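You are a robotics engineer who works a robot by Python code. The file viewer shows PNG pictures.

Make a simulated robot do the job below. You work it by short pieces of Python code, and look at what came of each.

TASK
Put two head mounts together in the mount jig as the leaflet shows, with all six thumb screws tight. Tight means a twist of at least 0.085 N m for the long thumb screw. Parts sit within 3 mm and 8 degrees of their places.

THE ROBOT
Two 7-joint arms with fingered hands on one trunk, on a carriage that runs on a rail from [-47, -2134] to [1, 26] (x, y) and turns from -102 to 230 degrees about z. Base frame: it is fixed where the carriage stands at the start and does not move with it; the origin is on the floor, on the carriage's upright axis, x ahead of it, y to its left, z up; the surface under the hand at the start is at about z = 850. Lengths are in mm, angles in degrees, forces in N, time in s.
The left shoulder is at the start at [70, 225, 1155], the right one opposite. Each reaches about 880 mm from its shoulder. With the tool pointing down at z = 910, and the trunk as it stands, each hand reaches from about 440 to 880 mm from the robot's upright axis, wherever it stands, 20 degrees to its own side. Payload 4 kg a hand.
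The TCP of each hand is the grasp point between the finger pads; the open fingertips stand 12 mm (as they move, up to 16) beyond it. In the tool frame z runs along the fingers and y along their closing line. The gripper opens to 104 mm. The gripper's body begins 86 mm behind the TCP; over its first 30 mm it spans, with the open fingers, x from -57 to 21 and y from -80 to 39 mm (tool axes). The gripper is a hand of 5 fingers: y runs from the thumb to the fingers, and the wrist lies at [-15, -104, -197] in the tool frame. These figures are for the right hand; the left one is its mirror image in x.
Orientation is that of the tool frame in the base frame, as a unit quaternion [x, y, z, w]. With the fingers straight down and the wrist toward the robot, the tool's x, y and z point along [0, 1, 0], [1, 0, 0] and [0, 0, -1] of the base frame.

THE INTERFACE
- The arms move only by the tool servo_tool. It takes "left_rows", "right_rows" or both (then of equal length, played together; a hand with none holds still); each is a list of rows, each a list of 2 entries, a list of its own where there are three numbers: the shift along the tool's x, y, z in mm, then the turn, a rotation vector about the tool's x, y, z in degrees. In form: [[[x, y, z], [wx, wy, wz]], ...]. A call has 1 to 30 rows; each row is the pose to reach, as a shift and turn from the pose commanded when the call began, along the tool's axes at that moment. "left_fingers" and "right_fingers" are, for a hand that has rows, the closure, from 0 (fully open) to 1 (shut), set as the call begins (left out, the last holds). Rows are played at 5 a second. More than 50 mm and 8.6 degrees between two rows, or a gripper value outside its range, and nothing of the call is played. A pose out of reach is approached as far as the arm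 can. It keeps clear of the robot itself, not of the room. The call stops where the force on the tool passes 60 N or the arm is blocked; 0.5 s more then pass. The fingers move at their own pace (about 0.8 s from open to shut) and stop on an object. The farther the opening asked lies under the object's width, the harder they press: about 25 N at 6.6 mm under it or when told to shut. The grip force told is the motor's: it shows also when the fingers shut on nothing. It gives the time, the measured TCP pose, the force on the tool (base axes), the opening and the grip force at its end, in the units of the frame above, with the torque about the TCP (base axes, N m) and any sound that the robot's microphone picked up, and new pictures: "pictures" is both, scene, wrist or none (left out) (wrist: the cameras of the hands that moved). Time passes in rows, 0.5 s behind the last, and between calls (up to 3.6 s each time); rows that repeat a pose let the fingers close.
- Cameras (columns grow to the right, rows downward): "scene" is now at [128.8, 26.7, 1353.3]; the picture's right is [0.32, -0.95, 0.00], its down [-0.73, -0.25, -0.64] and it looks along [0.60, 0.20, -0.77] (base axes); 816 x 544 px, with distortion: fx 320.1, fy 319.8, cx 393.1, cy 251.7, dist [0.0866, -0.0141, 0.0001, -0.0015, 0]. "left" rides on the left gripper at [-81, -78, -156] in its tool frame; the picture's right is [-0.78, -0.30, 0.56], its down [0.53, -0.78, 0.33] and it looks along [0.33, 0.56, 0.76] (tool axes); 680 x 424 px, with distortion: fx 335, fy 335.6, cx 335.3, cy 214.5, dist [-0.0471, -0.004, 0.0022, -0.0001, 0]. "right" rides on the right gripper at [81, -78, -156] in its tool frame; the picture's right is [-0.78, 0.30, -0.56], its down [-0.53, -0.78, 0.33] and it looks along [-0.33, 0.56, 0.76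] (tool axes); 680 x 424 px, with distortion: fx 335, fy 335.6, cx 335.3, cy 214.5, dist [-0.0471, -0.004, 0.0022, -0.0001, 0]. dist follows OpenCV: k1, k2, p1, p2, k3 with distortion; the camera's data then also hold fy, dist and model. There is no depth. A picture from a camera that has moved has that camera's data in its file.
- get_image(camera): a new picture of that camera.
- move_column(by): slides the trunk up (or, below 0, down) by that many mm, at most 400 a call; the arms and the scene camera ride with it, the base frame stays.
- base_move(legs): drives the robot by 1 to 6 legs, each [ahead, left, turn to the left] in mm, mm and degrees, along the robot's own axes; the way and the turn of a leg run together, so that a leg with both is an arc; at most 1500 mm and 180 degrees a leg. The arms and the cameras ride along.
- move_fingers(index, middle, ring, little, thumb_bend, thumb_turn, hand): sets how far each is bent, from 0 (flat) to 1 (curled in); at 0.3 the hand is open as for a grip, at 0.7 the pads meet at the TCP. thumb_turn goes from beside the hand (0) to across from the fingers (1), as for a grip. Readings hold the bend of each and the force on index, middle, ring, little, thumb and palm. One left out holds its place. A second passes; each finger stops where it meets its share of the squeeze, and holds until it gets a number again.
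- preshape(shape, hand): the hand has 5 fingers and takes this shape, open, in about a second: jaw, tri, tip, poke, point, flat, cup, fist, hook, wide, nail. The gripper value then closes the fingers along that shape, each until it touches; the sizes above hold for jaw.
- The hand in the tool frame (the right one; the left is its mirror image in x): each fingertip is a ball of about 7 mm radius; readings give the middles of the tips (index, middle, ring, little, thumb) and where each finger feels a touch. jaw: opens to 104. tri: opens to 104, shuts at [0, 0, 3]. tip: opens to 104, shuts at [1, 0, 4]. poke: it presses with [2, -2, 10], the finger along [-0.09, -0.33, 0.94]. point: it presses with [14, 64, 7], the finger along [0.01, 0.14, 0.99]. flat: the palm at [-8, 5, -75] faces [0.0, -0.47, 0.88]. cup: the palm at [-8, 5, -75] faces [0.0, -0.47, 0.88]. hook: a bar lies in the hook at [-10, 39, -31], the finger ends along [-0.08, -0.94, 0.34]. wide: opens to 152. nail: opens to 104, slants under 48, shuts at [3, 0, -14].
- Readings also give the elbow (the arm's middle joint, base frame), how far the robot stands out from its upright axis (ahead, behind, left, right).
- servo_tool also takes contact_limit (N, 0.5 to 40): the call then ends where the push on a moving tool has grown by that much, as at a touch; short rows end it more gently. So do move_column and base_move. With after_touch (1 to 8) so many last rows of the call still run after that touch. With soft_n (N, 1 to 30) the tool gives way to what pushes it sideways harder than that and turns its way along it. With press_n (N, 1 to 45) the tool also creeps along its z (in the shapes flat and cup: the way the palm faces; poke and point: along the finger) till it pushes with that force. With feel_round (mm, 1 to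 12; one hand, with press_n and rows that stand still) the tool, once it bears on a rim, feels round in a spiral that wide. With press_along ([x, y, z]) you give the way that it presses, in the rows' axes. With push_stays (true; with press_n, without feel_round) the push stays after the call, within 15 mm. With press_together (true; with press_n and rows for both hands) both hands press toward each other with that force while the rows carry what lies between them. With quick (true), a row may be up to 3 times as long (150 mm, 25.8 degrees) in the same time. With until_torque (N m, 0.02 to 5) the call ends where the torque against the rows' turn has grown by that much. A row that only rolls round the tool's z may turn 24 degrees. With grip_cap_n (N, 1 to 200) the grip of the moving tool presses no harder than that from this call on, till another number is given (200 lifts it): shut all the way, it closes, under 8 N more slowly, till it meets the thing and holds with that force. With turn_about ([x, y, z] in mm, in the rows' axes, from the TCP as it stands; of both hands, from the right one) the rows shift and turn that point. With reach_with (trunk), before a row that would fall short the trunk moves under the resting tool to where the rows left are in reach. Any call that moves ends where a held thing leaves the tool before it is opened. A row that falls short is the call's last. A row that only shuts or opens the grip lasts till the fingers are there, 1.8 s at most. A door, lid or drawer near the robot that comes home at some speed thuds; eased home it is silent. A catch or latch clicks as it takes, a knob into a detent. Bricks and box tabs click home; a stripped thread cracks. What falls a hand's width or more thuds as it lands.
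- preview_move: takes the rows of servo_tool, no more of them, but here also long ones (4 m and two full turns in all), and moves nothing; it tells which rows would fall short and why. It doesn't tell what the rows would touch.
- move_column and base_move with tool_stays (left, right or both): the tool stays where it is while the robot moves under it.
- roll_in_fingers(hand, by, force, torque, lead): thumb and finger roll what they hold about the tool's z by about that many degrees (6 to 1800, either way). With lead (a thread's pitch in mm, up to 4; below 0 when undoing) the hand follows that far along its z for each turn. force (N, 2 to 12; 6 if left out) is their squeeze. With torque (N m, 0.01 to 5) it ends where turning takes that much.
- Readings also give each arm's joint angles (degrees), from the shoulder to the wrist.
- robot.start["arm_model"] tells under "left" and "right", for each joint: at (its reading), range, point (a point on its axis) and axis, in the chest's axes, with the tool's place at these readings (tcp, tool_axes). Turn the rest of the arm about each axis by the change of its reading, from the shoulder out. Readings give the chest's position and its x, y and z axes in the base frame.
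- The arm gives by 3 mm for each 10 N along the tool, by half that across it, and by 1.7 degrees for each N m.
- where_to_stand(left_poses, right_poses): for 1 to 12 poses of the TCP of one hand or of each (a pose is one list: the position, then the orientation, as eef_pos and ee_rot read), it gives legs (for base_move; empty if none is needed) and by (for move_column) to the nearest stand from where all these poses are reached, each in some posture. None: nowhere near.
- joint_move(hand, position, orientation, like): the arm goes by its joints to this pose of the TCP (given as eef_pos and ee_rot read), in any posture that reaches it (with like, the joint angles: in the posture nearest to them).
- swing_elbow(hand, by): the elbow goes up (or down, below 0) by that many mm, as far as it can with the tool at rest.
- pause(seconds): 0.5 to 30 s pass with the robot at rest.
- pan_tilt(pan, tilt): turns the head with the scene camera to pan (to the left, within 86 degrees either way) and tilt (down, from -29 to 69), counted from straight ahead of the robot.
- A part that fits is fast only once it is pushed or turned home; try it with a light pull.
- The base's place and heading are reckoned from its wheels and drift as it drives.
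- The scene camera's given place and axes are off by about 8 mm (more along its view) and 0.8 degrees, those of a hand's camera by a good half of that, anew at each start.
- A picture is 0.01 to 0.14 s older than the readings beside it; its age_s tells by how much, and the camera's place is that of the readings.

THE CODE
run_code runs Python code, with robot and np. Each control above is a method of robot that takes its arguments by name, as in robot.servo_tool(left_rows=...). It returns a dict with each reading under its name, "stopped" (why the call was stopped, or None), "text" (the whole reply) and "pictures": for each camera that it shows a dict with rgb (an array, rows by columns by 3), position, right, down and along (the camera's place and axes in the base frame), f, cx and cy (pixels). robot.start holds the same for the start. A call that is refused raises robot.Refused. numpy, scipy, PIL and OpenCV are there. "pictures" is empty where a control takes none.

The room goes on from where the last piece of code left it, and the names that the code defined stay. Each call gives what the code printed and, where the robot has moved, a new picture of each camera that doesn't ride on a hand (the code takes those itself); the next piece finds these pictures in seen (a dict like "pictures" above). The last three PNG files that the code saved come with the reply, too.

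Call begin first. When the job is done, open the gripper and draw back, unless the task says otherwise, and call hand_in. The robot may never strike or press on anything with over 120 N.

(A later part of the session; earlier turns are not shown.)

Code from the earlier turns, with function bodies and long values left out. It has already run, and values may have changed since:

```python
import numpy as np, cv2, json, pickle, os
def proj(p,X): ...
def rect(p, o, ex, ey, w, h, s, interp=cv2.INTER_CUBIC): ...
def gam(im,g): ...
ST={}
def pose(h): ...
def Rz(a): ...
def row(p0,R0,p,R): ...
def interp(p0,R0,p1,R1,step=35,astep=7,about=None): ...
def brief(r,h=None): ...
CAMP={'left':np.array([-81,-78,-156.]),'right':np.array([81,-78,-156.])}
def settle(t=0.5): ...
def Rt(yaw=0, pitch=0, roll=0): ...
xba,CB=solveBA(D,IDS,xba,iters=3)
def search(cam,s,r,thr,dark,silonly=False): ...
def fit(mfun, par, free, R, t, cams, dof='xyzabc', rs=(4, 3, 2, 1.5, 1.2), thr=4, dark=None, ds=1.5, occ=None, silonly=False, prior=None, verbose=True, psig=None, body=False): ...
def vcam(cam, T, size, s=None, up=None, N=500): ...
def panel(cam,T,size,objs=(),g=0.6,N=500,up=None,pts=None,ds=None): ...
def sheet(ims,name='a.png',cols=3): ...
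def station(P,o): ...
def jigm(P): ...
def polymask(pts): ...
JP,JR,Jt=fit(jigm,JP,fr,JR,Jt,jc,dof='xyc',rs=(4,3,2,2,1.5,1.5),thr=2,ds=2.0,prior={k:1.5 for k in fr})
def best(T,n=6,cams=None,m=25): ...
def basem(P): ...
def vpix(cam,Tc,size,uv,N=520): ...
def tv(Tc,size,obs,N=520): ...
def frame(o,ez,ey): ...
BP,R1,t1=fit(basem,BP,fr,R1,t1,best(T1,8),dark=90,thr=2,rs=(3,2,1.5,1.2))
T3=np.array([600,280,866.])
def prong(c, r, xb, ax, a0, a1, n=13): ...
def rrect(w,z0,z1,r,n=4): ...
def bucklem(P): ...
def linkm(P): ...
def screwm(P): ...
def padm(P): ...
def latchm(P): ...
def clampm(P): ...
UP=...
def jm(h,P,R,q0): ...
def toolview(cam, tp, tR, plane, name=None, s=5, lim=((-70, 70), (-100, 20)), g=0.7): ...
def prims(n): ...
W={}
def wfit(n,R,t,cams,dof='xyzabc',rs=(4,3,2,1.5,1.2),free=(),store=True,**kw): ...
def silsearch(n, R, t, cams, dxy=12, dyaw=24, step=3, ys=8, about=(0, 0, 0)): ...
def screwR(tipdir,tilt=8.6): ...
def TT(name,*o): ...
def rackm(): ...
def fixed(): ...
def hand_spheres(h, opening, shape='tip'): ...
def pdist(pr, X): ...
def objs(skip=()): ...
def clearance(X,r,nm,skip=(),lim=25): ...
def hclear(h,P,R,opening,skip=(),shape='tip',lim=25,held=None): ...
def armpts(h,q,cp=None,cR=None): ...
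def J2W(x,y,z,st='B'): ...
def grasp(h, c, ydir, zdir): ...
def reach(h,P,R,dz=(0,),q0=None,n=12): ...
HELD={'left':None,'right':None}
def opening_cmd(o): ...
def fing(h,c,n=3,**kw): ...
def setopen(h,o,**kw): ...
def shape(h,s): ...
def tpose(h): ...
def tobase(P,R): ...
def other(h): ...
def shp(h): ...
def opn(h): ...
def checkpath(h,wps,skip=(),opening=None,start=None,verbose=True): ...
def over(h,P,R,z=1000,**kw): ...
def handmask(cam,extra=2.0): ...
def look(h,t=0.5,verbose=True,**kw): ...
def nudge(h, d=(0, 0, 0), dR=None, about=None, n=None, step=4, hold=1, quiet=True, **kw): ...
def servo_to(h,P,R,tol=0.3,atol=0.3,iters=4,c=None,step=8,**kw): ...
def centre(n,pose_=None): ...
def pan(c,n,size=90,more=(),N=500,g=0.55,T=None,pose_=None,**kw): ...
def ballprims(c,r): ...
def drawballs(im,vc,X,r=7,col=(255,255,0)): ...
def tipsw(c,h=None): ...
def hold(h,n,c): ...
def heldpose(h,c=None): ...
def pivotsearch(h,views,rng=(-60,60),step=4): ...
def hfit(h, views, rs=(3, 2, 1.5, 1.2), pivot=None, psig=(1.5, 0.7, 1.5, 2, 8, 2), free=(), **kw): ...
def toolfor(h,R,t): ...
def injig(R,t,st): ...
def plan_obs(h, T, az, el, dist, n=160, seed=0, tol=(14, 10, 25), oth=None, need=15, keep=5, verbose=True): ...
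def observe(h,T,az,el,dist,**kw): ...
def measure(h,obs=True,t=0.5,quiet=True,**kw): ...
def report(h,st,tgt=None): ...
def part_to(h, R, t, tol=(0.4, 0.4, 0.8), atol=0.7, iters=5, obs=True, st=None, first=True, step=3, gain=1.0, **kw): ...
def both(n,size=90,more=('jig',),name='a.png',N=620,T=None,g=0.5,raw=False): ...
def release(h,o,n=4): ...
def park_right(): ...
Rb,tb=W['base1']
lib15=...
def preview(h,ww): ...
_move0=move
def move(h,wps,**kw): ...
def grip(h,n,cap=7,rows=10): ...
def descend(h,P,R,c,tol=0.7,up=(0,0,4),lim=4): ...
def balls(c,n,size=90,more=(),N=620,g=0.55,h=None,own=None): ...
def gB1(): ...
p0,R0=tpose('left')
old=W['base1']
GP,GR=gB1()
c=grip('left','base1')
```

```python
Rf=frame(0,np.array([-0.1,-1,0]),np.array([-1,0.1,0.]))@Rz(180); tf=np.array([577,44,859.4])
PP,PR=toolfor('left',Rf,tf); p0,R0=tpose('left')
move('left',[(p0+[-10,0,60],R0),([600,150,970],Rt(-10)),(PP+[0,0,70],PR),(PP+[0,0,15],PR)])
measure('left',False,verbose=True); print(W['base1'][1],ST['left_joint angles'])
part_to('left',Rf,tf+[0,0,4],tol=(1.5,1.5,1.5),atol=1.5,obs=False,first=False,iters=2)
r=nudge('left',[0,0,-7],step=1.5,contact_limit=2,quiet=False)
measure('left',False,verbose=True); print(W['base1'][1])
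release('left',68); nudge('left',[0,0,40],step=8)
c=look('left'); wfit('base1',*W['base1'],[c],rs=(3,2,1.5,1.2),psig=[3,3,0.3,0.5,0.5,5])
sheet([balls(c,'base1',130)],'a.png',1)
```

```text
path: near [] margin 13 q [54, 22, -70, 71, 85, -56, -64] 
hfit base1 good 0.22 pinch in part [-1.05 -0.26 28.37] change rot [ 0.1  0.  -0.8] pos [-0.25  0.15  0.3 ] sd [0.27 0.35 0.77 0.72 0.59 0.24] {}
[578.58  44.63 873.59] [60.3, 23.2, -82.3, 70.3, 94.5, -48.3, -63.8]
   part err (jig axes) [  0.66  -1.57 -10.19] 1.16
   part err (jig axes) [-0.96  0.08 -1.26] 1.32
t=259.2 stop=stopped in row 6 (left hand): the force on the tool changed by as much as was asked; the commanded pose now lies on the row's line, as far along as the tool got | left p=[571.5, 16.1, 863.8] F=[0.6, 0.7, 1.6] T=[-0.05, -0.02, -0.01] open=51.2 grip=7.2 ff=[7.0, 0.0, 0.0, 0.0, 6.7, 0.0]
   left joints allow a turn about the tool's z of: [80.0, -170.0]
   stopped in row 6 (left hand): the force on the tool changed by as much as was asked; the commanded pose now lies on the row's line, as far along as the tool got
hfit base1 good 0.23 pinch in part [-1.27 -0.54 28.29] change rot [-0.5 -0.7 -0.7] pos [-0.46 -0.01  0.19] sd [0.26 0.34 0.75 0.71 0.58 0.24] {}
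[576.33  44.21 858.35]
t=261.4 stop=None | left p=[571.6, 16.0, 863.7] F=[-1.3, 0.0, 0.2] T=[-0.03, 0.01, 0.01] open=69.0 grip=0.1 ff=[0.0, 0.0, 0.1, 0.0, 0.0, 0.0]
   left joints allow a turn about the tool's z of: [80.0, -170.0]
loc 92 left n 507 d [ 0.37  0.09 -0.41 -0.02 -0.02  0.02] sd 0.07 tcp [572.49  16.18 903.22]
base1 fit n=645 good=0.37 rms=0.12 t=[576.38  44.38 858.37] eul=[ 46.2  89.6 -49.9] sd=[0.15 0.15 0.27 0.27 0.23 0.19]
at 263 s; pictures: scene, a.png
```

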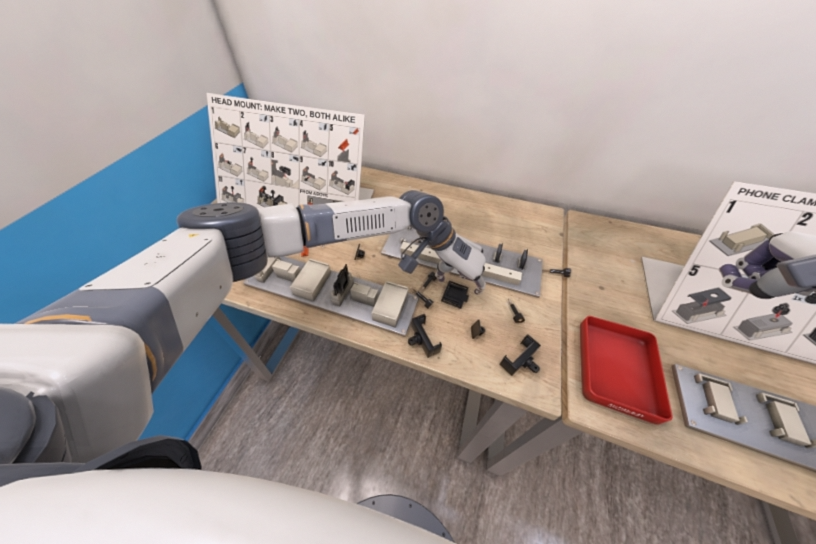

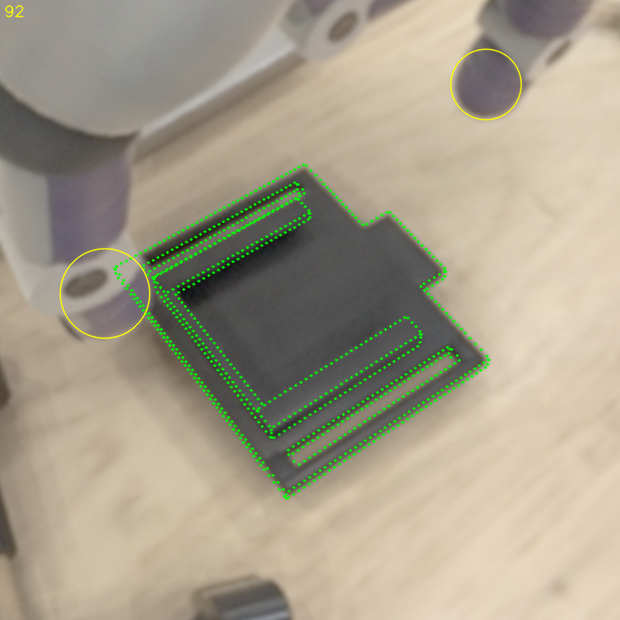

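```python
def gB(n,tilt=40):
    Rb,tb=W[n]; a=np.radians(tilt)
    return grasp('left',tb+Rb@[0,0,40]+[0,0,0.1],Rb[:,1]*np.sign(Rb[0,1]),-Rb[:,2]*np.sin(a)+Rb[:,0]*np.cos(a))
c1_=c; W['base1']=(W['base1'][0],np.r_[W['base1'][1][:2],859.3]); GP,GR=gB('base1'); setopen('left',75)
p0,R0=tpose('left')
move('left',[(p0+[0,20,70],R0),([575,60,990],Rt(-10,0,10)),(GP+[0,0,90],GR),(GP+[0,0,35],GR)])
c=look('left'); wfit('base1',*W['base1'],[c,c1_],rs=(3,2,1.5,1.2))
GP,GR=gB('base1'); print(hclear('left',GP,GR,75)[:5])
c=descend('left',GP,GR,c)
c=grip('left','base1')
nudge('left',[0,0,45],step=6); measure('left',False,pivot=(-30,30),verbose=True)
sheet([balls(measure.c,'base1',110)],'a.png',1)
```

```text
path: near [] margin 14 q [61, -2, -97, 70, 16, -97, 60] 
loc 93 left n 202 d [-1.2   1.72 -0.18 -0.01 -0.06 -0.07] sd 0.15 tcp [571.61   2.65 896.9 ]
base1 fit n=1229 good=0.34 rms=0.15 t=[575.95  44.78 859.4 ] eul=[-138.5   89.8  125.6] sd=[0.1  0.08 0.16 0.22 0.14 0.16]
[(1.4, 'index', 'table'), (1.8, 'thumb', 'table'), (5.8, 'thumb', 'base1'), (6.1, 'index', 'base1'), (6.1, 'index', 'rack')]
   servo 94 n 171 err [-0.91  1.25 -5.06] 0.19
   servo 95 n 168 err [ 0.24  0.27 -0.56] 0.33
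t=275.9 stop=None | left p=[572.1, 2.3, 861.6] F=[0.0, 0.1, 0.7] T=[0.0, -0.01, 0.03] open=59.6 grip=6.7 ff=[6.3, 0.0, 0.0, 0.0, 6.1, 0.1]
   left joints allow a turn about the tool's z of: [110.0, -30.0]
   tips [-0.2, 38.7, 4.4] [0.0, -37.6, 2.6] touch ['left_touch: [[0.4, 33.0, 4.2], -, -, -, [-0.1, -30.7, 2.9]]']
pivot -6.0 53.4
hfit base1 good 0.14 pinch in part [ 0.35 -0.55 39.76] change rot [ 0.9 -2.7 -0.3] pos [-0.19  0.64 -0.63] sd [0.44 0.37 0.87 0.48 0.3  0.42] {}
at 278 s; pictures: scene, a.png
```

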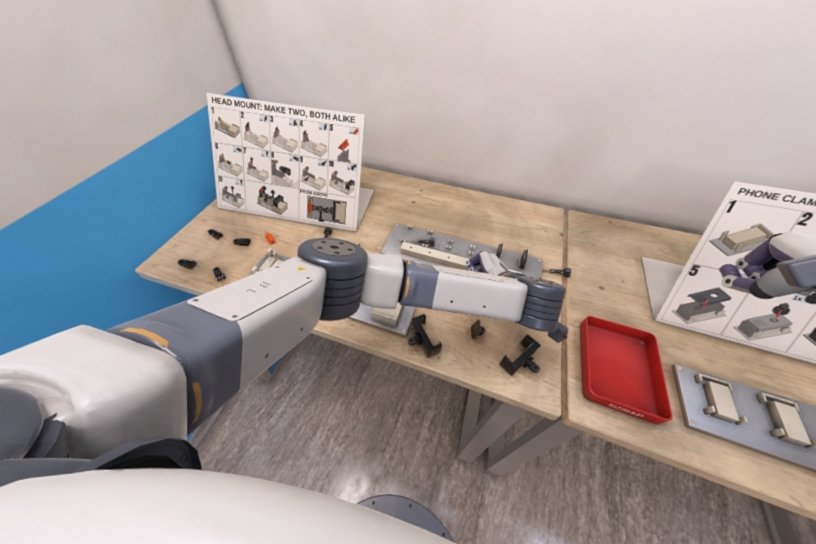

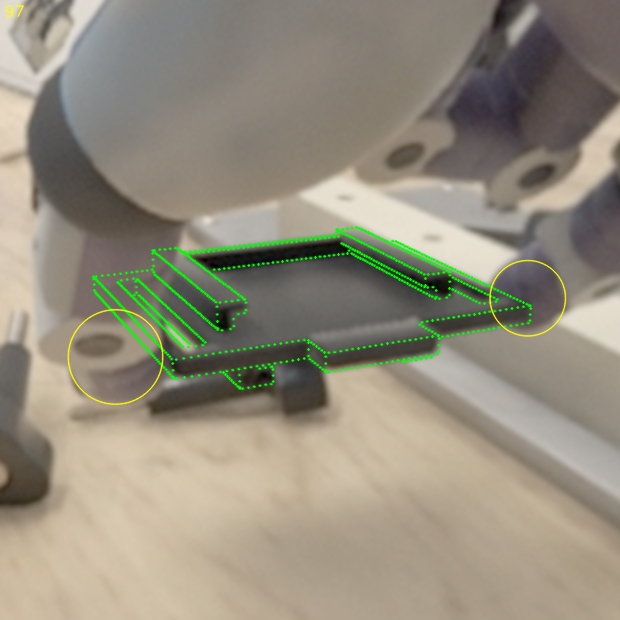

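```python
PP,PR=toolfor('left',JR,J2W(0.3,0,36,'A'))
p0,R0=tpose('left')
move('left',[(p0+[0,30,80],R0),([540,200,1040],Rt(0,0,-10)),(PP+[0,-40,100],PR),(PP+[0,0,60],PR),(PP+[0,0,32],PR)],step=25,astep=6)
cr=observe('right',J2W(0,0,75,'A'),50,28,205,oth=[(PP,PR)])
measure('left',verbose=True,pivot=(-12,12)); report('left','A'); print(ST['left_joint angles'])
both('base1',100)
```

```text
path: near [(10.8, 'held', 'jig')] margin 9 q [3, 67, -13, 70, 132, -55, -27] 
Traceback (most recent call last):
  File "code53", line 5, in <module>
    cr=observe('right',J2W(0,0,75,'A'),50,28,205,oth=[(PP,PR)])
RuntimeError: no view found
at 284 s; pictures: scene
```

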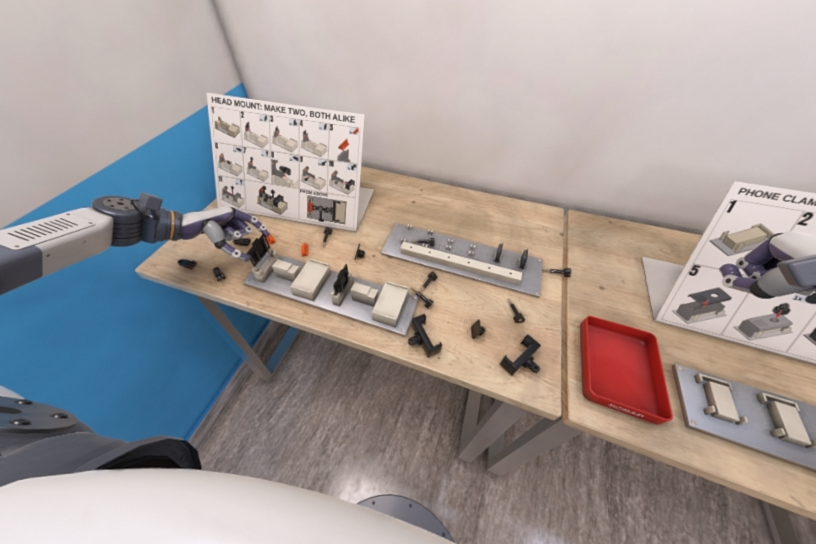

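```python
move('right',[([500,-100,1120],Rt(20,20)),([500,150,1060],Rt(40,25))]); print(ST['right_joint angles'])
o=plan_obs('right',J2W(0,0,75,'A'),60,32,240,tol=(22,14,45),oth=[(PP,PR)],n=300)
```

```text
path: near [] margin 8 q [56, 14, -77, 111, 12, -63, 55] 
[61.0, 15.2, -82.3, 110.5, 12.1, -61.9, 61.0]
  obs 1.49 [513. 305. 940.] [46, -13, -82, 69, -7, -50, 81] 10 ((58, 34, 264), array([ 98., 144.]), 137) of 10
  obs 1.6 [529. 310. 956.] [48, -12, -85, 69, -20, -43, 69] 11 ((55, 25, 262), array([123., 110.]), 129) of 10
at 289 s; pictures: scene
```

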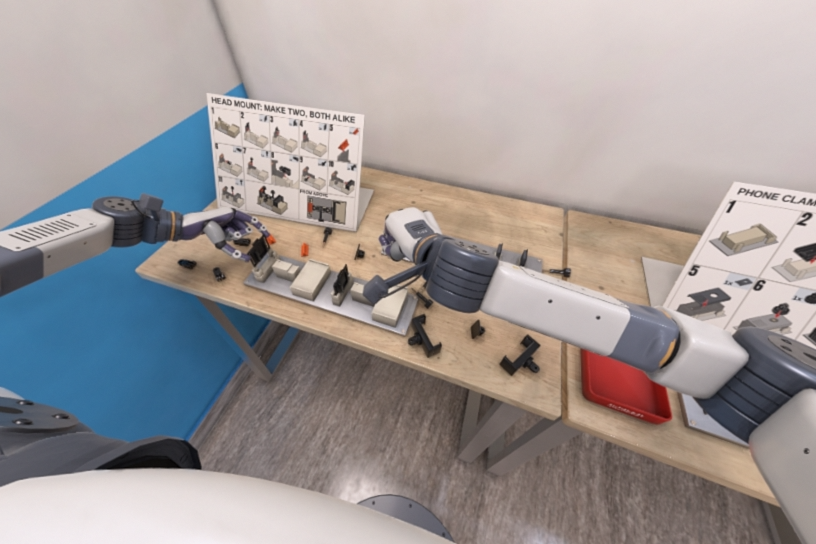

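```python
cr=observe('right',J2W(0,0,75,'A'),58,30,255,tol=(12,10,25),oth=[(PP,PR)],n=300)
measure('left',verbose=True,pivot=(-12,12)); report('left','A'); print(ST['left_joint angles'])
part_to('left',JR,J2W(1.0,0,60,'A'),st='A',first=False,tol=(0.6,0.6,1.2))
both('base1',100)
```

```text
obs 1.53 [527. 307. 959.] [48, -11, -85, 70, -19, -43, 69] 12 ((55, 25, 267), array([123., 110.]), 133) of 21
  obs 1.73 [ 546.  340. 1013.] [57, -13, -86, 66, -7, -31, 57] 10 ((60, 33, 276), array([107., 182.]), 123) of 21
  path: near [] margin 12 q [45, -11, -82, 70, -20, -42, 65] 
t=290.8 stop=None | right p=[520.8, 310.2, 961.8] F=[0.2, -0.2, -0.2] T=[0.02, 0.01, -0.01] open=0.1 grip=0.1 ff=[0.1, 0.0, 0.1, 0.0, 0.0, 0.0]
   right joints allow a turn about the tool's z of: [10.0, -70.0]
Traceback (most recent call last):
  File "code55", line 2, in <module>
    cr=observe('right',J2W(0,0,75,'A'),58,30,255,tol=(12,10,25),oth=[(PP,PR)],n=300)
RuntimeError: fell short by [-6.2  3.6  3.3] 0.2 q=[49.7, -11.3, -88.0, 71.1, -17.6, -45.0, 71.4]
at 291 s; pictures: scene
```

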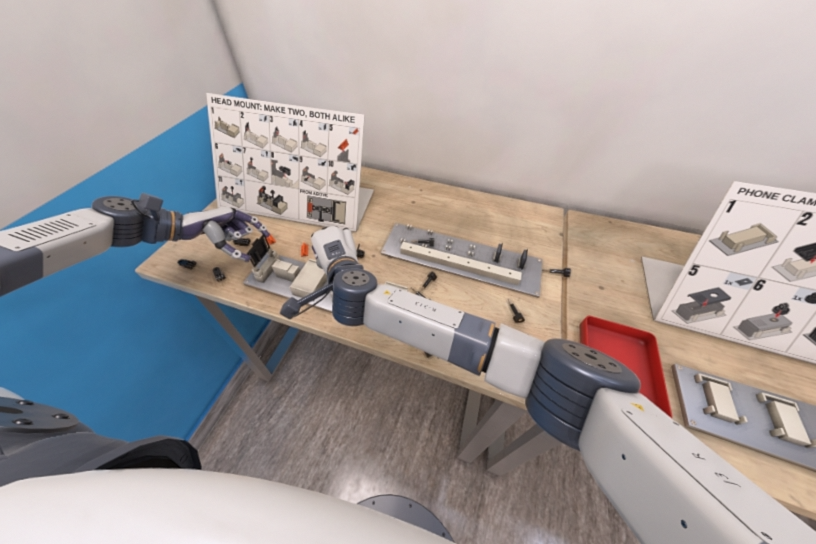

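```python
_move1=move
def move(h,wps,**kw):
    settle(0.5); return _move1(h,wps,**kw)
measure('left',verbose=True,pivot=(-12,12)); report('left','A'); print(ST['left_joint angles'])
part_to('left',JR,J2W(1.0,0,60,'A'),st='A',first=False,tol=(0.6,0.6,1.2))
both('base1',100)
```

```text
pivot 0.0 56.2
hfit base1 good 0.23 pinch in part [-0.66 -1.35 41.02] change rot [-0.5  2.1 -0.3] pos [0.3  0.79 1.6 ] sd [0.09 0.07 0.09 0.14 0.22 0.19] {}
   base1 in jig A: pos [-1.11 -1.   65.04] rot [0.1 1.9 0.9]  nloc [474, 299]
[14.2, 75.1, -36.8, 69.9, 151.6, -49.2, -37.0]
   part err (jig axes) [ 2.11  1.   -5.04] 2.09
   part err (jig axes) [ 0.01  0.91 -1.04] 0.35
   part err (jig axes) [-0.3  -0.45 -0.65] 0.26
   base1 in jig A: pos [ 1.3   0.45 60.65] rot [-0.1 -0.2 -0.1]  nloc [456, 296]
at 294 s; pictures: scene, a.png
```

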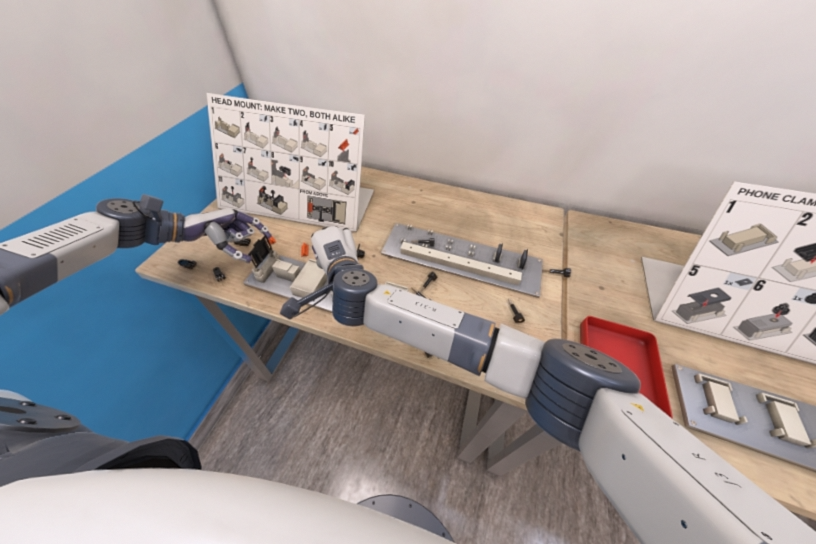

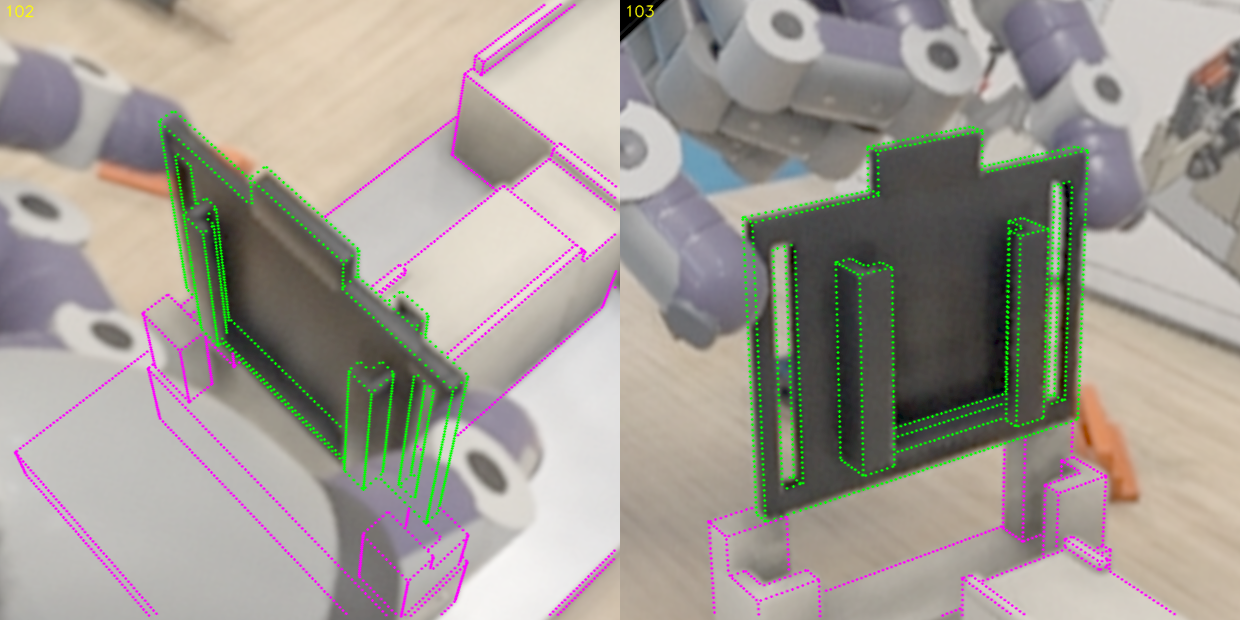

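```python
_brief=brief
def brief(r,h=None):
    r=dict(r); r['text']='\n'.join(l for l in r['text'].split('\n') if 'joints allow' not in l and not l.startswith('stopped in row'))
    if r.get('stopped'): r['stopped']=r['stopped'].split('; the commanded')[0]
    if h and h+'_mean force' in r: r['text']+='\nmean F %s'%r[h+'_mean force']
    _brief(r,h)
ok=part_to('left',JR,J2W(0.5,0,53,'A'),tol=(0.45,0.35,1.0),st='A',first=False,contact_limit=3,step=2)
if ok:
    r=nudge('left',[0,0,-8],step=1.5,contact_limit=3,quiet=False,hold=2); measure('left'); report('left','A')
    if not r['stopped']:
        r=nudge('left',[0,0,-11],step=1.5,contact_limit=3,quiet=False,hold=2); measure('left'); report('left','A')
both('base1',90)
```

```text
part err (jig axes) [-0.8  -0.45 -7.65] 0.26
   part err (jig axes) [-1.21 -1.48  0.78] 0.19
   part err (jig axes) [-0.43 -0.04 -0.54] 0.15
   base1 in jig A: pos [ 0.93  0.04 53.54] rot [-0.1 -0.1 -0.1]  nloc [464, 284]
t=298.5 stop=None | left p=[493.2, 473.7, 939.4] F=[0.2, -0.3, -0.9] T=[0.0, -0.02, 0.01] open=59.3 grip=6.7 ff=[6.3, 0.1, 0.0, 0.1, 5.7, 0.0]
   mean F [0.57, -0.02, 0.14]
   base1 in jig A: pos [ 0.65 -0.01 45.18] rot [ 0.4  0.6 -0.2]  nloc [462, 284]
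t=301.2 stop=None | left p=[493.7, 472.9, 928.3] F=[0.1, 0.2, 1.2] T=[0.03, -0.01, 0.01] open=59.3 grip=6.7 ff=[5.8, 0.0, 0.1, 0.1, 6.4, 0.0]
   mean F [0.03, -0.01, 1.63]
   base1 in jig A: pos [ 0.75  0.14 35.65] rot [0.2 0.5 0. ]  nloc [460, 281]
at 302 s; pictures: scene, a.png
```

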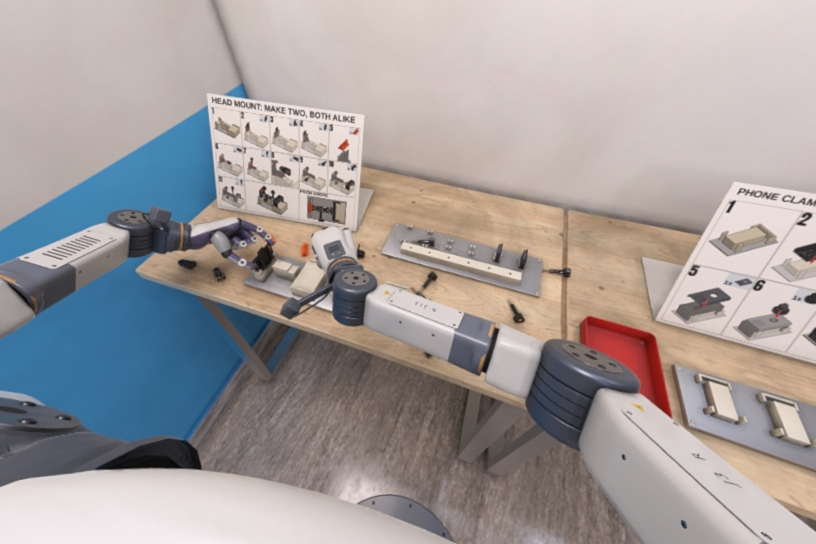

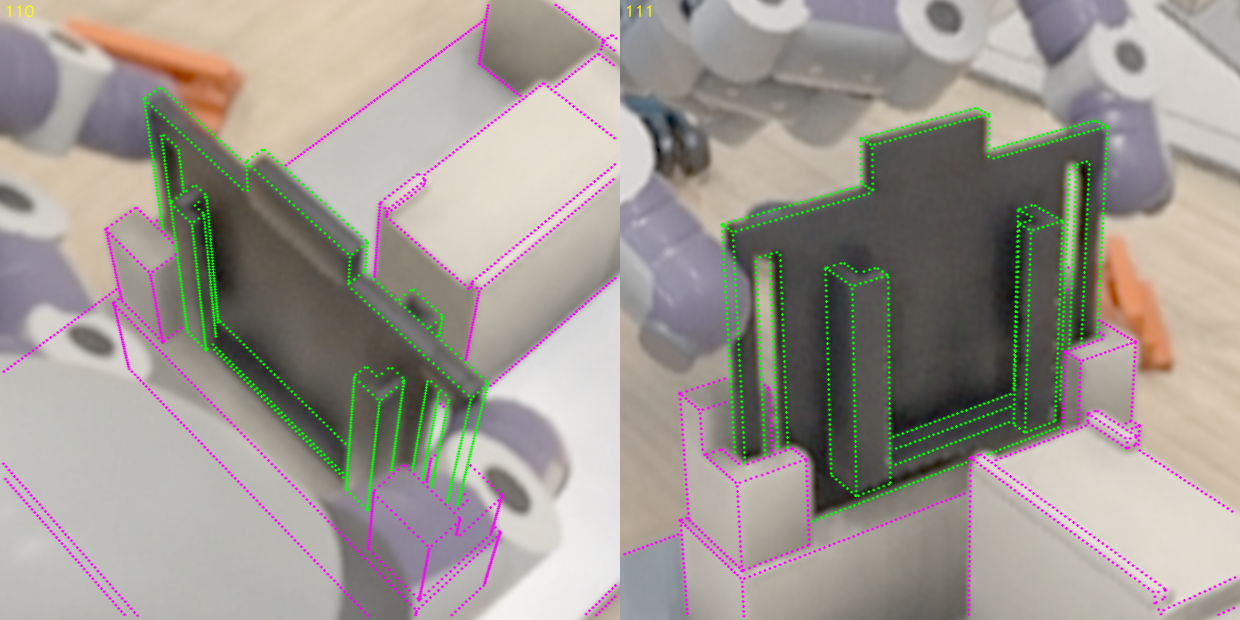

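```python
release('left',78)
nudge('left',[0,10,45],step=8)
cl=look('left'); cr=look('right',0); cA=[cl,cr]
wfit('base1',*W['base1'],[cl,cr],rs=(2,1.5,1.2)); print(injig(*W['base1'],'A'))
park_right()
p0,R0=tpose('left'); move('left',[(p0+[0,0,60],R0),([520,480,1040],Rt(0))])
TV={}
for st,n in (('A','base1'),('B','base2')):
    Tt=J2W(0,0,77,st); R=Rt(0,-8,8); 
    v=np.array([0,0,-1.]); cam=Tt-v*165; P=cam-R@CAMP['left']; print(hclear('left',P,R,78))
    move('left',(P,R)); TV[n]=look('left'); print(proj(TV[n],Tt))
sheet([panel(TV[n],J2W(0,0,77,st),75,g=0.4,N=780) for st,n in (('A','base1'),('B','base2'))],'a.png',2)
```

```text
t=303.5 stop=None | left p=[493.9, 473.5, 927.9] F=[0.5, 0.1, 0.4] T=[-0.02, 0.03, 0.01] open=78.5 grip=0.0 ff=[0.1, 0.1, 0.1, 0.1, 0.0, 0.0]
   mean F [0.15, 0.1, 0.48]
loc 112 left n 438 d [ 0.1   0.73  0.81  0.01 -0.06 -0.02] sd 0.15 tcp [492.12 482.99 972.34]
loc 113 right n 284 d [ 0.36 -0.42 -0.3  -0.01  0.08  0.02] sd 0.21 tcp [521.13 310.03 960.91]
base1 fit n=1264 good=0.21 rms=0.14 t=[495.41 469.56 886.2 ] eul=[ -0.1  -0.1 -91.1] sd=[0.18 0.21 0.1  0.28 0.25 0.15]
(array([ 0.77, -0.11, 35.66]), array([-0.09, -0.06,  0.14]))
  path: near [] margin 11 q [51, 78, -51, 126, 49, -63, 52] 
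  path: near [] margin 21 q [14, 81, -19, 103, 69, -52, 20] 
[]
  path: near [] margin 44 q [29, 66, -32, 75, 63, -55, -2] 
loc 114 left n 606 d [ 1.27  0.07 -0.34  0.04  0.02 -0.06] sd 0.1 tcp [547.33 571.47 939.48]
[588.41 271.73]
[]
  path: near [(-4.9, 'thumb', 'base1')] margin 43 q [33, 58, -43, 101, 42, -69, 32] 
Traceback (most recent call last):
  File "code58", line 12, in <module>
    move('left',(P,R)); TV[n]=look('left'); print(proj(TV[n],Tt))
    ~~~~^^^^^^^^^^^^^^
  File "code56", line 4, in move
    settle(0.5); return _move1(h,wps,**kw)
                        ~~~~~~^^^^^^^^^^^^
RuntimeError: path not clear
at 318 s; pictures: scene
```

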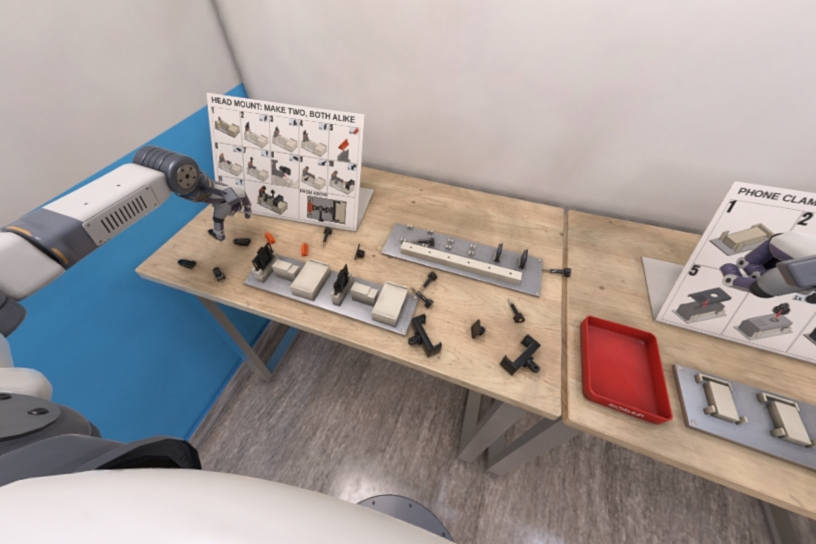

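```python
Tt=J2W(0,0,77,'A'); R=Rt(0,-8,8); P=Tt+[0,0,115]-R@CAMP['left']; print(hclear('left',P,R,78))
move('left',(P,R)); c=look('left'); TV['A2']=c
wfit('base1',*W['base1'],cA+[TV['base1'],c],rs=(2,1.5,1.2)); print(injig(*W['base1'],'A'))
Rb,tb=W['base1']
def secview(c,Rb,tb,z,g=0.4,s=20,lim=((-14,14),(-36,36))):
    (x0,x1),(y0,y1)=lim
    im=gam(rect(c,tb+Rb@[x0,y0,z],Rb[:,1],Rb[:,0],y1-y0,x1-x0,s,cv2.INTER_LANCZOS4),g).copy()
    for y in range(y0,y1+1,2): cv2.line(im,((y-y0)*s,0),((y-y0)*s,8),(255,255,0),1); (y%4==0) and cv2.putText(im,str(y),((y-y0)*s-8,22),0,0.45,(255,255,0),1,cv2.LINE_AA)
    for x in range(x0,x1+1,1): cv2.line(im,(0,(x-x0)*s),(8,(x-x0)*s),(255,255,0),1); cv2.line(im,(im.shape[1]//2-4,(x-x0)*s),(im.shape[1]//2+4,(x-x0)*s),(255,255,0),1); (x%2==0) and cv2.putText(im,str(x),(10,(x-x0)*s+4),0,0.45,(255,255,0),1,cv2.LINE_AA)
    return im
sheet([secview(c,Rb,tb,40.5),secview(TV['base1'],Rb,tb,40.5)],'a.png',1); print(Rb.T@(c['position']-tb))
```

```text
[(21.1, 'index', 'latch2'), (22.1, 'index', 'link3'), (22.9, 'index', 'table')]
  path: near [] margin 61 q [27, 62, -32, 70, 61, -50, -4] 
loc 115 left n 428 d [ 0.21  0.31  0.23 -0.01 -0.02 -0.01] sd 0.08 tcp [549.96 570.73 890.19]
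base1 fit n=1627 good=0.18 rms=0.17 t=[495.39 469.55 886.21] eul=[ -0.1  -0.  -91.1] sd=[0.15 0.2  0.1  0.25 0.23 0.11]
(array([ 0.79, -0.13, 35.66]), array([-0.09, -0.05,  0.17]))
[  0.76   0.47 155.42]
at 320 s; pictures: scene, a.png
```

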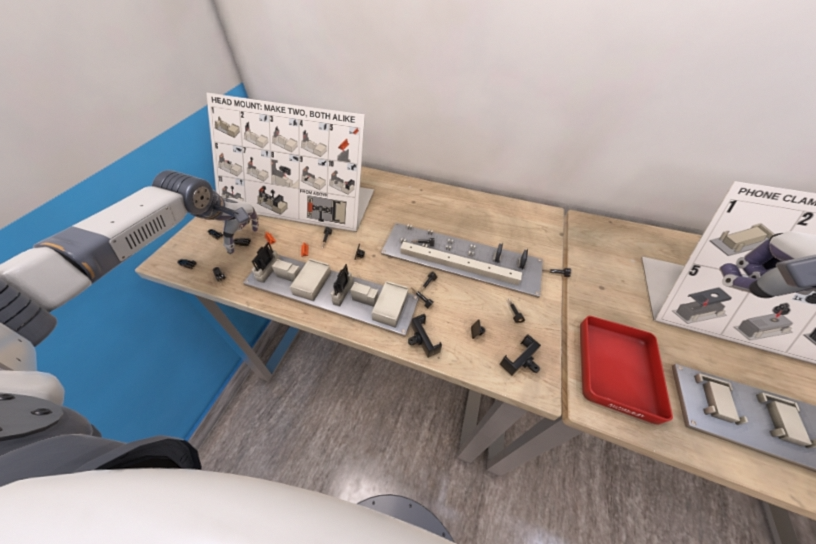

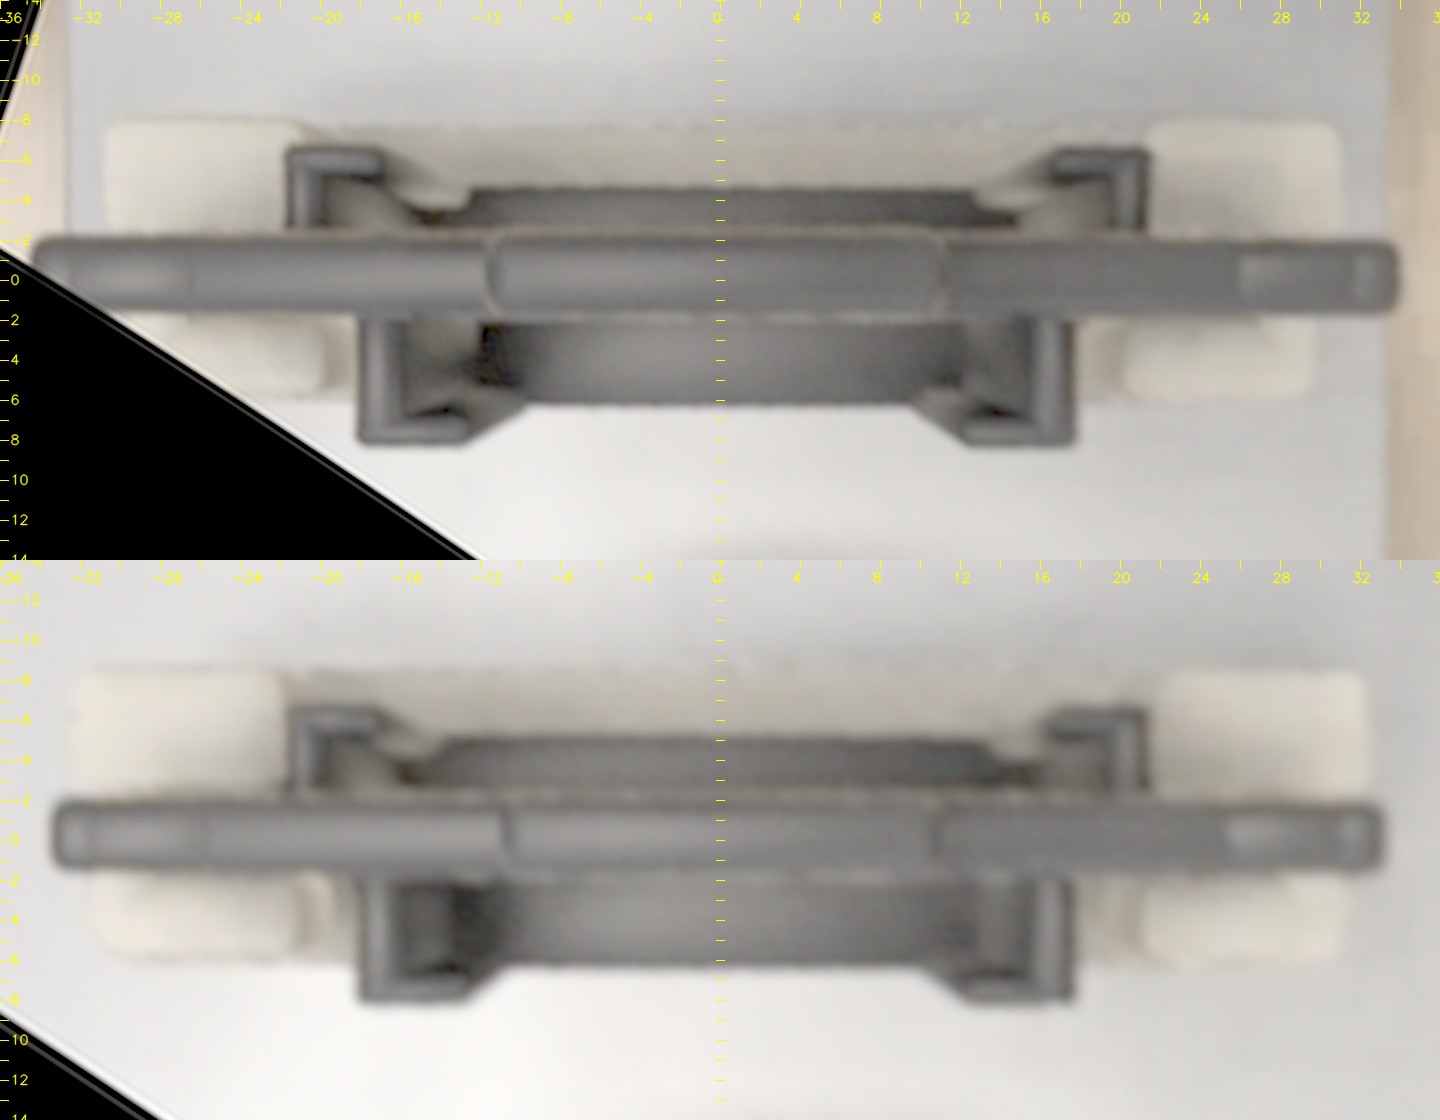

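```python
BP.update(t=3.6,wi=16,ro=18.2,ri=12.3,lx=7,rx=8.6,bx=8,Wi=19.8,Ro=21.7,Ri=16.6,Lx=5.3,Rx=6.8,Bx=6.2)
lib16 = r'''
HREF={}
def measure(h,obs=True,t=0.5,ref=None,**kw):
    c=look(h,t,verbose=False); vs=[c]; co=None
    kw.setdefault('rs',(2.5,1.5,1.2,1))
    if obs: co=look(other(h),0,verbose=False); vs.append((co,c))
    elif h in HREF and HREF[h][0]==HELD[h][0] and ref is not False:
        HELD[h]=HREF[h]; kw.setdefault('psig',(0.8,0.08,0.8,0.3,5,0.3))
    hfit(h,vs,**kw); measure.c=c; measure.co=co
    if obs: HREF[h]=HELD[h]
    return c,co
_grip0=grip
def grip(h,n,cap=7,rows=10):
    c=_grip0(h,n,cap,rows); HREF[h]=HELD[h]; return c
def glocal(h,n,c,lean=0,ydir=1,R=None,t=None):
    # pinch across the part's y at its point c; the wrist leans by lean toward the part's +x
    Rb,tb=W[n] if R is None else (R,t); a=np.radians(lean)
    return grasp(h,tb+Rb@np.array(c,float),Rb[:,1]*ydir,Rb@[-np.sin(a),0,-np.cos(a)])
'''
open('lib16.py','w').write(lib16); exec(lib16)
wfit('buckle1',*W['buckle1'],best(T3,11),rs=(2,1.5,1.2),free=['w','z0','z1','hx','t','r','e'],prior={k:0.5 for k in UP})
for lean in (10,15,20,25):
    GP,GR=glocal('left','buckle1',(1,0,0.5),lean); P2,R2_=glocal('left','buckle1',(1,0,0.5),lean,R=JR,t=J2W(17.3,0,61.5,'A'))
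    print(lean,hclear('left',GP,GR,26)[:4],'\n    ',hclear('left',P2,R2_,12)[:6])
reach('left',GP,GR); reach('left',P2,R2_)
for lean in (-14,0,10):
    GP,GR=glocal('right','buckle2',(1,0,0.5),lean); P2,R2_=glocal('right','buckle2',(1,0,0.5),lean,R=JR,t=J2W(17.3,0,61.5,'B'))
    print(lean,hclear('right',GP,GR,26)[:4],'\n    ',hclear('right',P2,R2_,12)[:6]); reach('right',P2,R2_)
```

```text
buckle1 fit n=2309 good=0.46 rms=0.15 t=[615.9  274.75 862.97] eul=[  0.   14.2 -81.6] sd=[0.05 0.1  0.13 0.13 0.25 0.17]
   w=14.72(0.06) z0=15.51(0.17) z1=23.16(0.17) hx=15.08(0.12) t=4.02(0.10) r=7.52(0.10) e=7.78(0.15)
10 [(5.3, 'index', 'table'), (5.3, 'thumb', 'buckle1'), (5.6, 'thumb', 'table'), (5.9, 'index', 'buckle1')] 
     [(1.5, 'thumb', 'base1'), (1.9, 'index', 'base1'), (3.5, 'thumb', 'jig'), (3.6, 'index', 'jig'), (3.9, 'ring', 'base1'), (4.5, 'mid', 'base1')]
15 [(5.3, 'index', 'table'), (5.3, 'thumb', 'buckle1'), (5.5, 'thumb', 'table'), (5.9, 'index', 'buckle1')] 
     [(1.5, 'thumb', 'base1'), (1.9, 'index', 'base1'), (3.4, 'thumb', 'jig'), (3.7, 'index', 'jig'), (5.4, 'ring', 'base1'), (7.4, 'index2', 'base1')]
20 [(5.3, 'index', 'table'), (5.3, 'thumb', 'buckle1'), (5.5, 'thumb', 'table'), (5.9, 'index', 'buckle1')] 
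     [(1.6, 'thumb', 'base1'), (1.8, 'index', 'base1'), (3.4, 'thumb', 'jig'), (3.7, 'index', 'jig'), (7.2, 'ring', 'base1'), (8.4, 'index2', 'base1')]
25 [(5.3, 'index', 'table'), (5.3, 'thumb', 'buckle1'), (5.5, 'thumb', 'table'), (5.9, 'index', 'buckle1')] 
     [(1.6, 'thumb', 'base1'), (1.8, 'index', 'base1'), (3.4, 'thumb', 'jig'), (3.7, 'index', 'jig'), (9.3, 'index2', 'base1'), (9.6, 'ring', 'base1')]
   dz 0 [([42, 24, -62, 76, -4, -87, 43], 28, [289, 350, 1080]), ([21, -9, -3, 76, -50, -67, 5], 14, [211, 173, 1005])]
   dz 0 [([56, 75, -89, 110, 19, -56, 57], 34, [159, 549, 1250]), ([4, 9, 21, 110, 1, -73, -29], 32, [110, 286, 977])]
-14 [(5.0, 'thumb', 'buckle2'), (5.7, 'index', 'table'), (5.9, 'index', 'buckle2'), (5.9, 'thumb', 'table')] 
     [(-3.5, 'thumb', 'base2'), (-2.2, 'thumb2', 'base2'), (-1.3, 'index2', 'base2'), (-0.9, 'index', 'base2'), (3.5, 'index', 'jig'), (3.6, 'thumb', 'jig')]
   dz 0 []
0 [(5.3, 'thumb', 'buckle2'), (5.7, 'index', 'table'), (5.8, 'thumb', 'table'), (5.9, 'index', 'buckle2')] 
     [(-0.4, 'thumb', 'base2'), (0.9, 'index', 'base2'), (2.0, 'index2', 'base2'), (2.1, 'thumb2', 'base2'), (3.5, 'thumb', 'jig'), (3.6, 'index', 'jig')]
   dz 0 []
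10 [(5.3, 'thumb', 'buckle2'), (5.8, 'index', 'table'), (5.8, 'thumb', 'table'), (5.9, 'index', 'buckle2')] 
     [(1.8, 'thumb', 'base2'), (2.1, 'index', 'base2'), (3.5, 'thumb', 'jig'), (3.6, 'index', 'jig'), (3.8, 'index2', 'base2'), (4.8, 'thumb2', 'base2')]
   dz 0 []
at 320 s; pictures: none, as the robot has not moved
```

```python
UP.update(t=3.8,hx=15,w=14.7,z0=15.4,z1=23.1,r=7.5,e=7.8,nr=5.6,nz=11.2)
GP,GR=glocal('left','buckle1',(1.2,0,0.3),15); setopen('left',27)
p0,R0=tpose('left')
move('left',[(p0+[0,0,110],R0),([590,330,1010],Rt(0,0,15)),(GP+[0,0,100],GR),(GP+[0,0,40],GR)])
c=look('left'); wfit('buckle1',*W['buckle1'],[c,CB[24],CB[25],CB[14],CB[27]],rs=(2,1.5,1.2))
GP,GR=glocal('left','buckle1',(1.2,0,0.3),15)
im=balls(c,'buckle1',90)
c=descend('left',GP,GR,c); im2=balls(c,'buckle1',70)
c=grip('left','buckle1'); sheet([im,im2,balls(c,'buckle1',70)],'a.png',3)
```

```text
path: near [(10.4, 'index', 'buckle1'), (10.7, 'thumb', 'buckle1')] margin 24 q [52, 34, -73, 86, 14, -85, 53] 
loc 116 left n 516 d [-0.07  1.17  0.38 -0.04 -0.05  0.01] sd 0.08 tcp [616.41 273.21 905.08]
buckle1 fit n=1199 good=0.41 rms=0.18 t=[615.88 274.71 862.97] eul=[ -0.1  14.  -82. ] sd=[0.07 0.08 0.12 0.23 0.32 0.23]
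   servo 117 n 392 err [-0.14 -0.04 -6.3 ] 0.35
   servo 118 n 371 err [-0.77 -0.06 -0.6 ] 0.38
   servo 119 n 344 err [0.43 0.06 0.33] 0.36
t=334.9 stop=None | left p=[615.2, 272.4, 864.2] F=[-1.0, 0.5, 0.8] T=[-0.01, 0.0, -0.06] open=11.7 grip=6.2 ff=[6.2, 0.1, 0.1, 0.1, 6.1, 0.1]
   mean F [-0.08, 0.08, -0.01]
   tips [-0.4, 11.9, 3.0] [-0.4, -11.5, 3.6] touch ['left_touch: [[-0.5, 7.0, 2.4], -, -, -, [1.3, -6.9, 2.6]]']
at 335 s; pictures: scene, a.png
```

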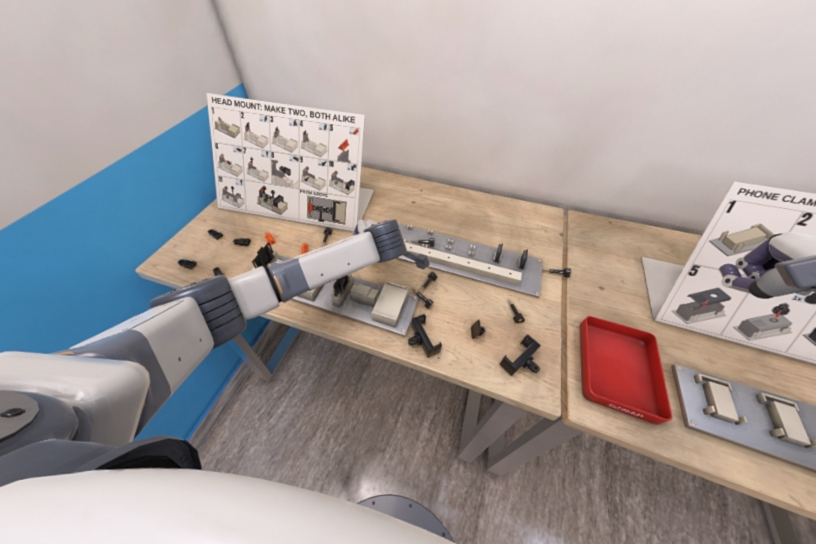

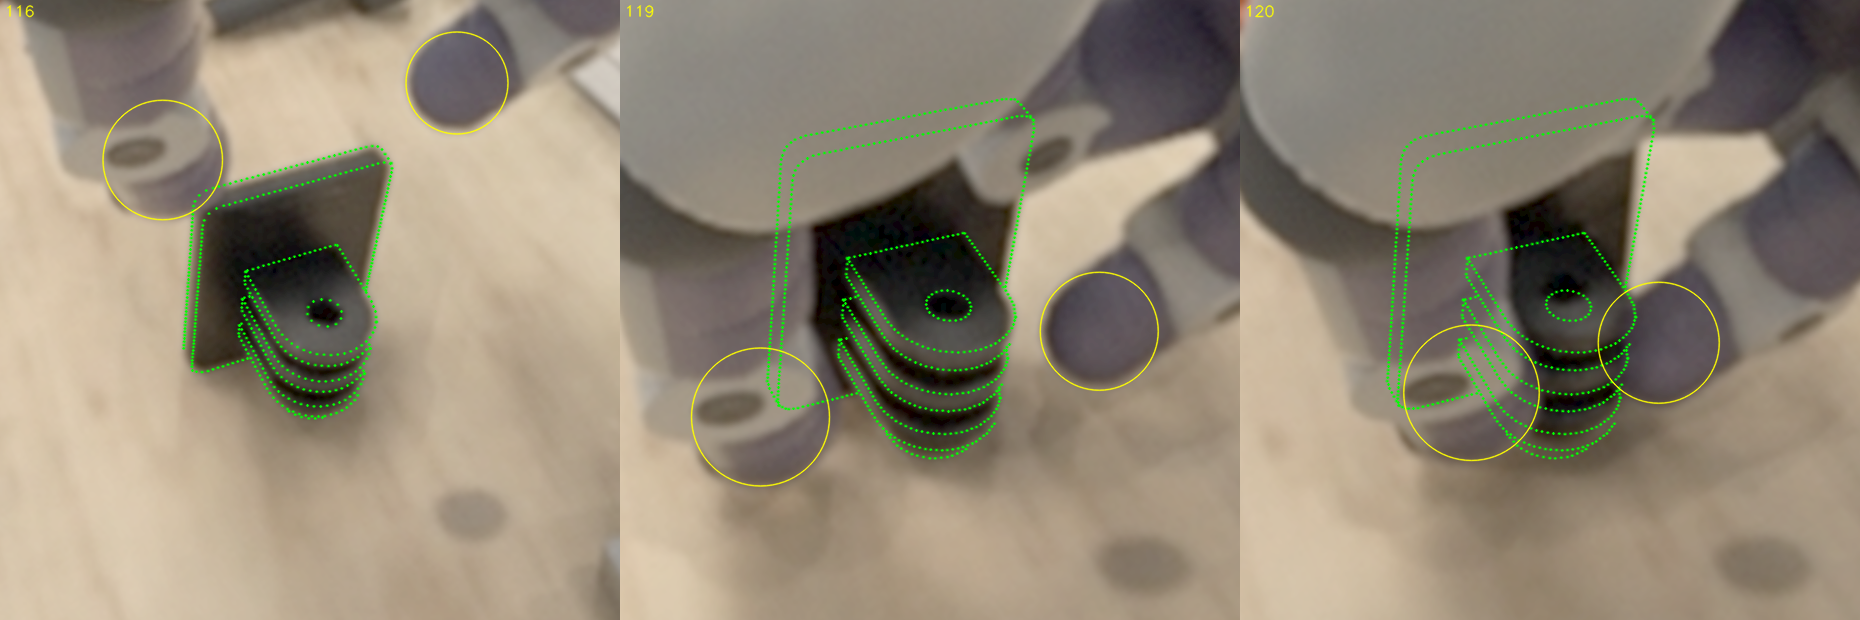

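```python
nudge('left',[0,0,50],step=6)
P,R=toolfor('left',JR,np.array([570,300,985.])); move('left',(P,R))
move('right',[([500,-100,1120],Rt(20,20))])
cr=observe('right',centre('buckle1',heldpose('left')),35,12,185,tol=(12,10,20),n=250)
measure('left',verbose=True,pivot=(-24,24),psig=(2,1,2,4,8,6)); V1=(measure.co,measure.c)
both('buckle1',70,more=(),raw=True,N=500)
```

```text
path: near [] margin 28 q [40, 50, -48, 109, 26, -81, 39] 
  path: near [] margin 8 q [61, 51, -67, 136, 27, -73, 62] 
  obs 1.5 [586. 247. 923.] [43, -3, -76, 66, -22, -25, 77] 20 ((36, 8, 182), array([297., 108.]), 36) of 40
  obs 1.52 [566. 245. 908.] [38, -5, -71, 68, -15, -37, 98] 18 ((38, 20, 172), array([214., 108.]), 37) of 40
  path: near [] margin 10 q [40, -4, -70, 66, -19, -24, 68] 
loc 121 right n 260 d [-1.63 -0.64 -0.18 -0.02 -0.06 -0.05] sd 0.24 tcp [586.39 245.9  923.36]
pivot -4.0 59.4
hfit buckle1 good 0.12 pinch in part [ 1.33 -0.58 -0.75] change rot [-3.5 -5.5 -1.2] pos [ 0.39  0.45 -0.53] sd [0.36 0.46 0.34 0.88 0.64 0.85] {}
at 347 s; pictures: scene, a.png
```

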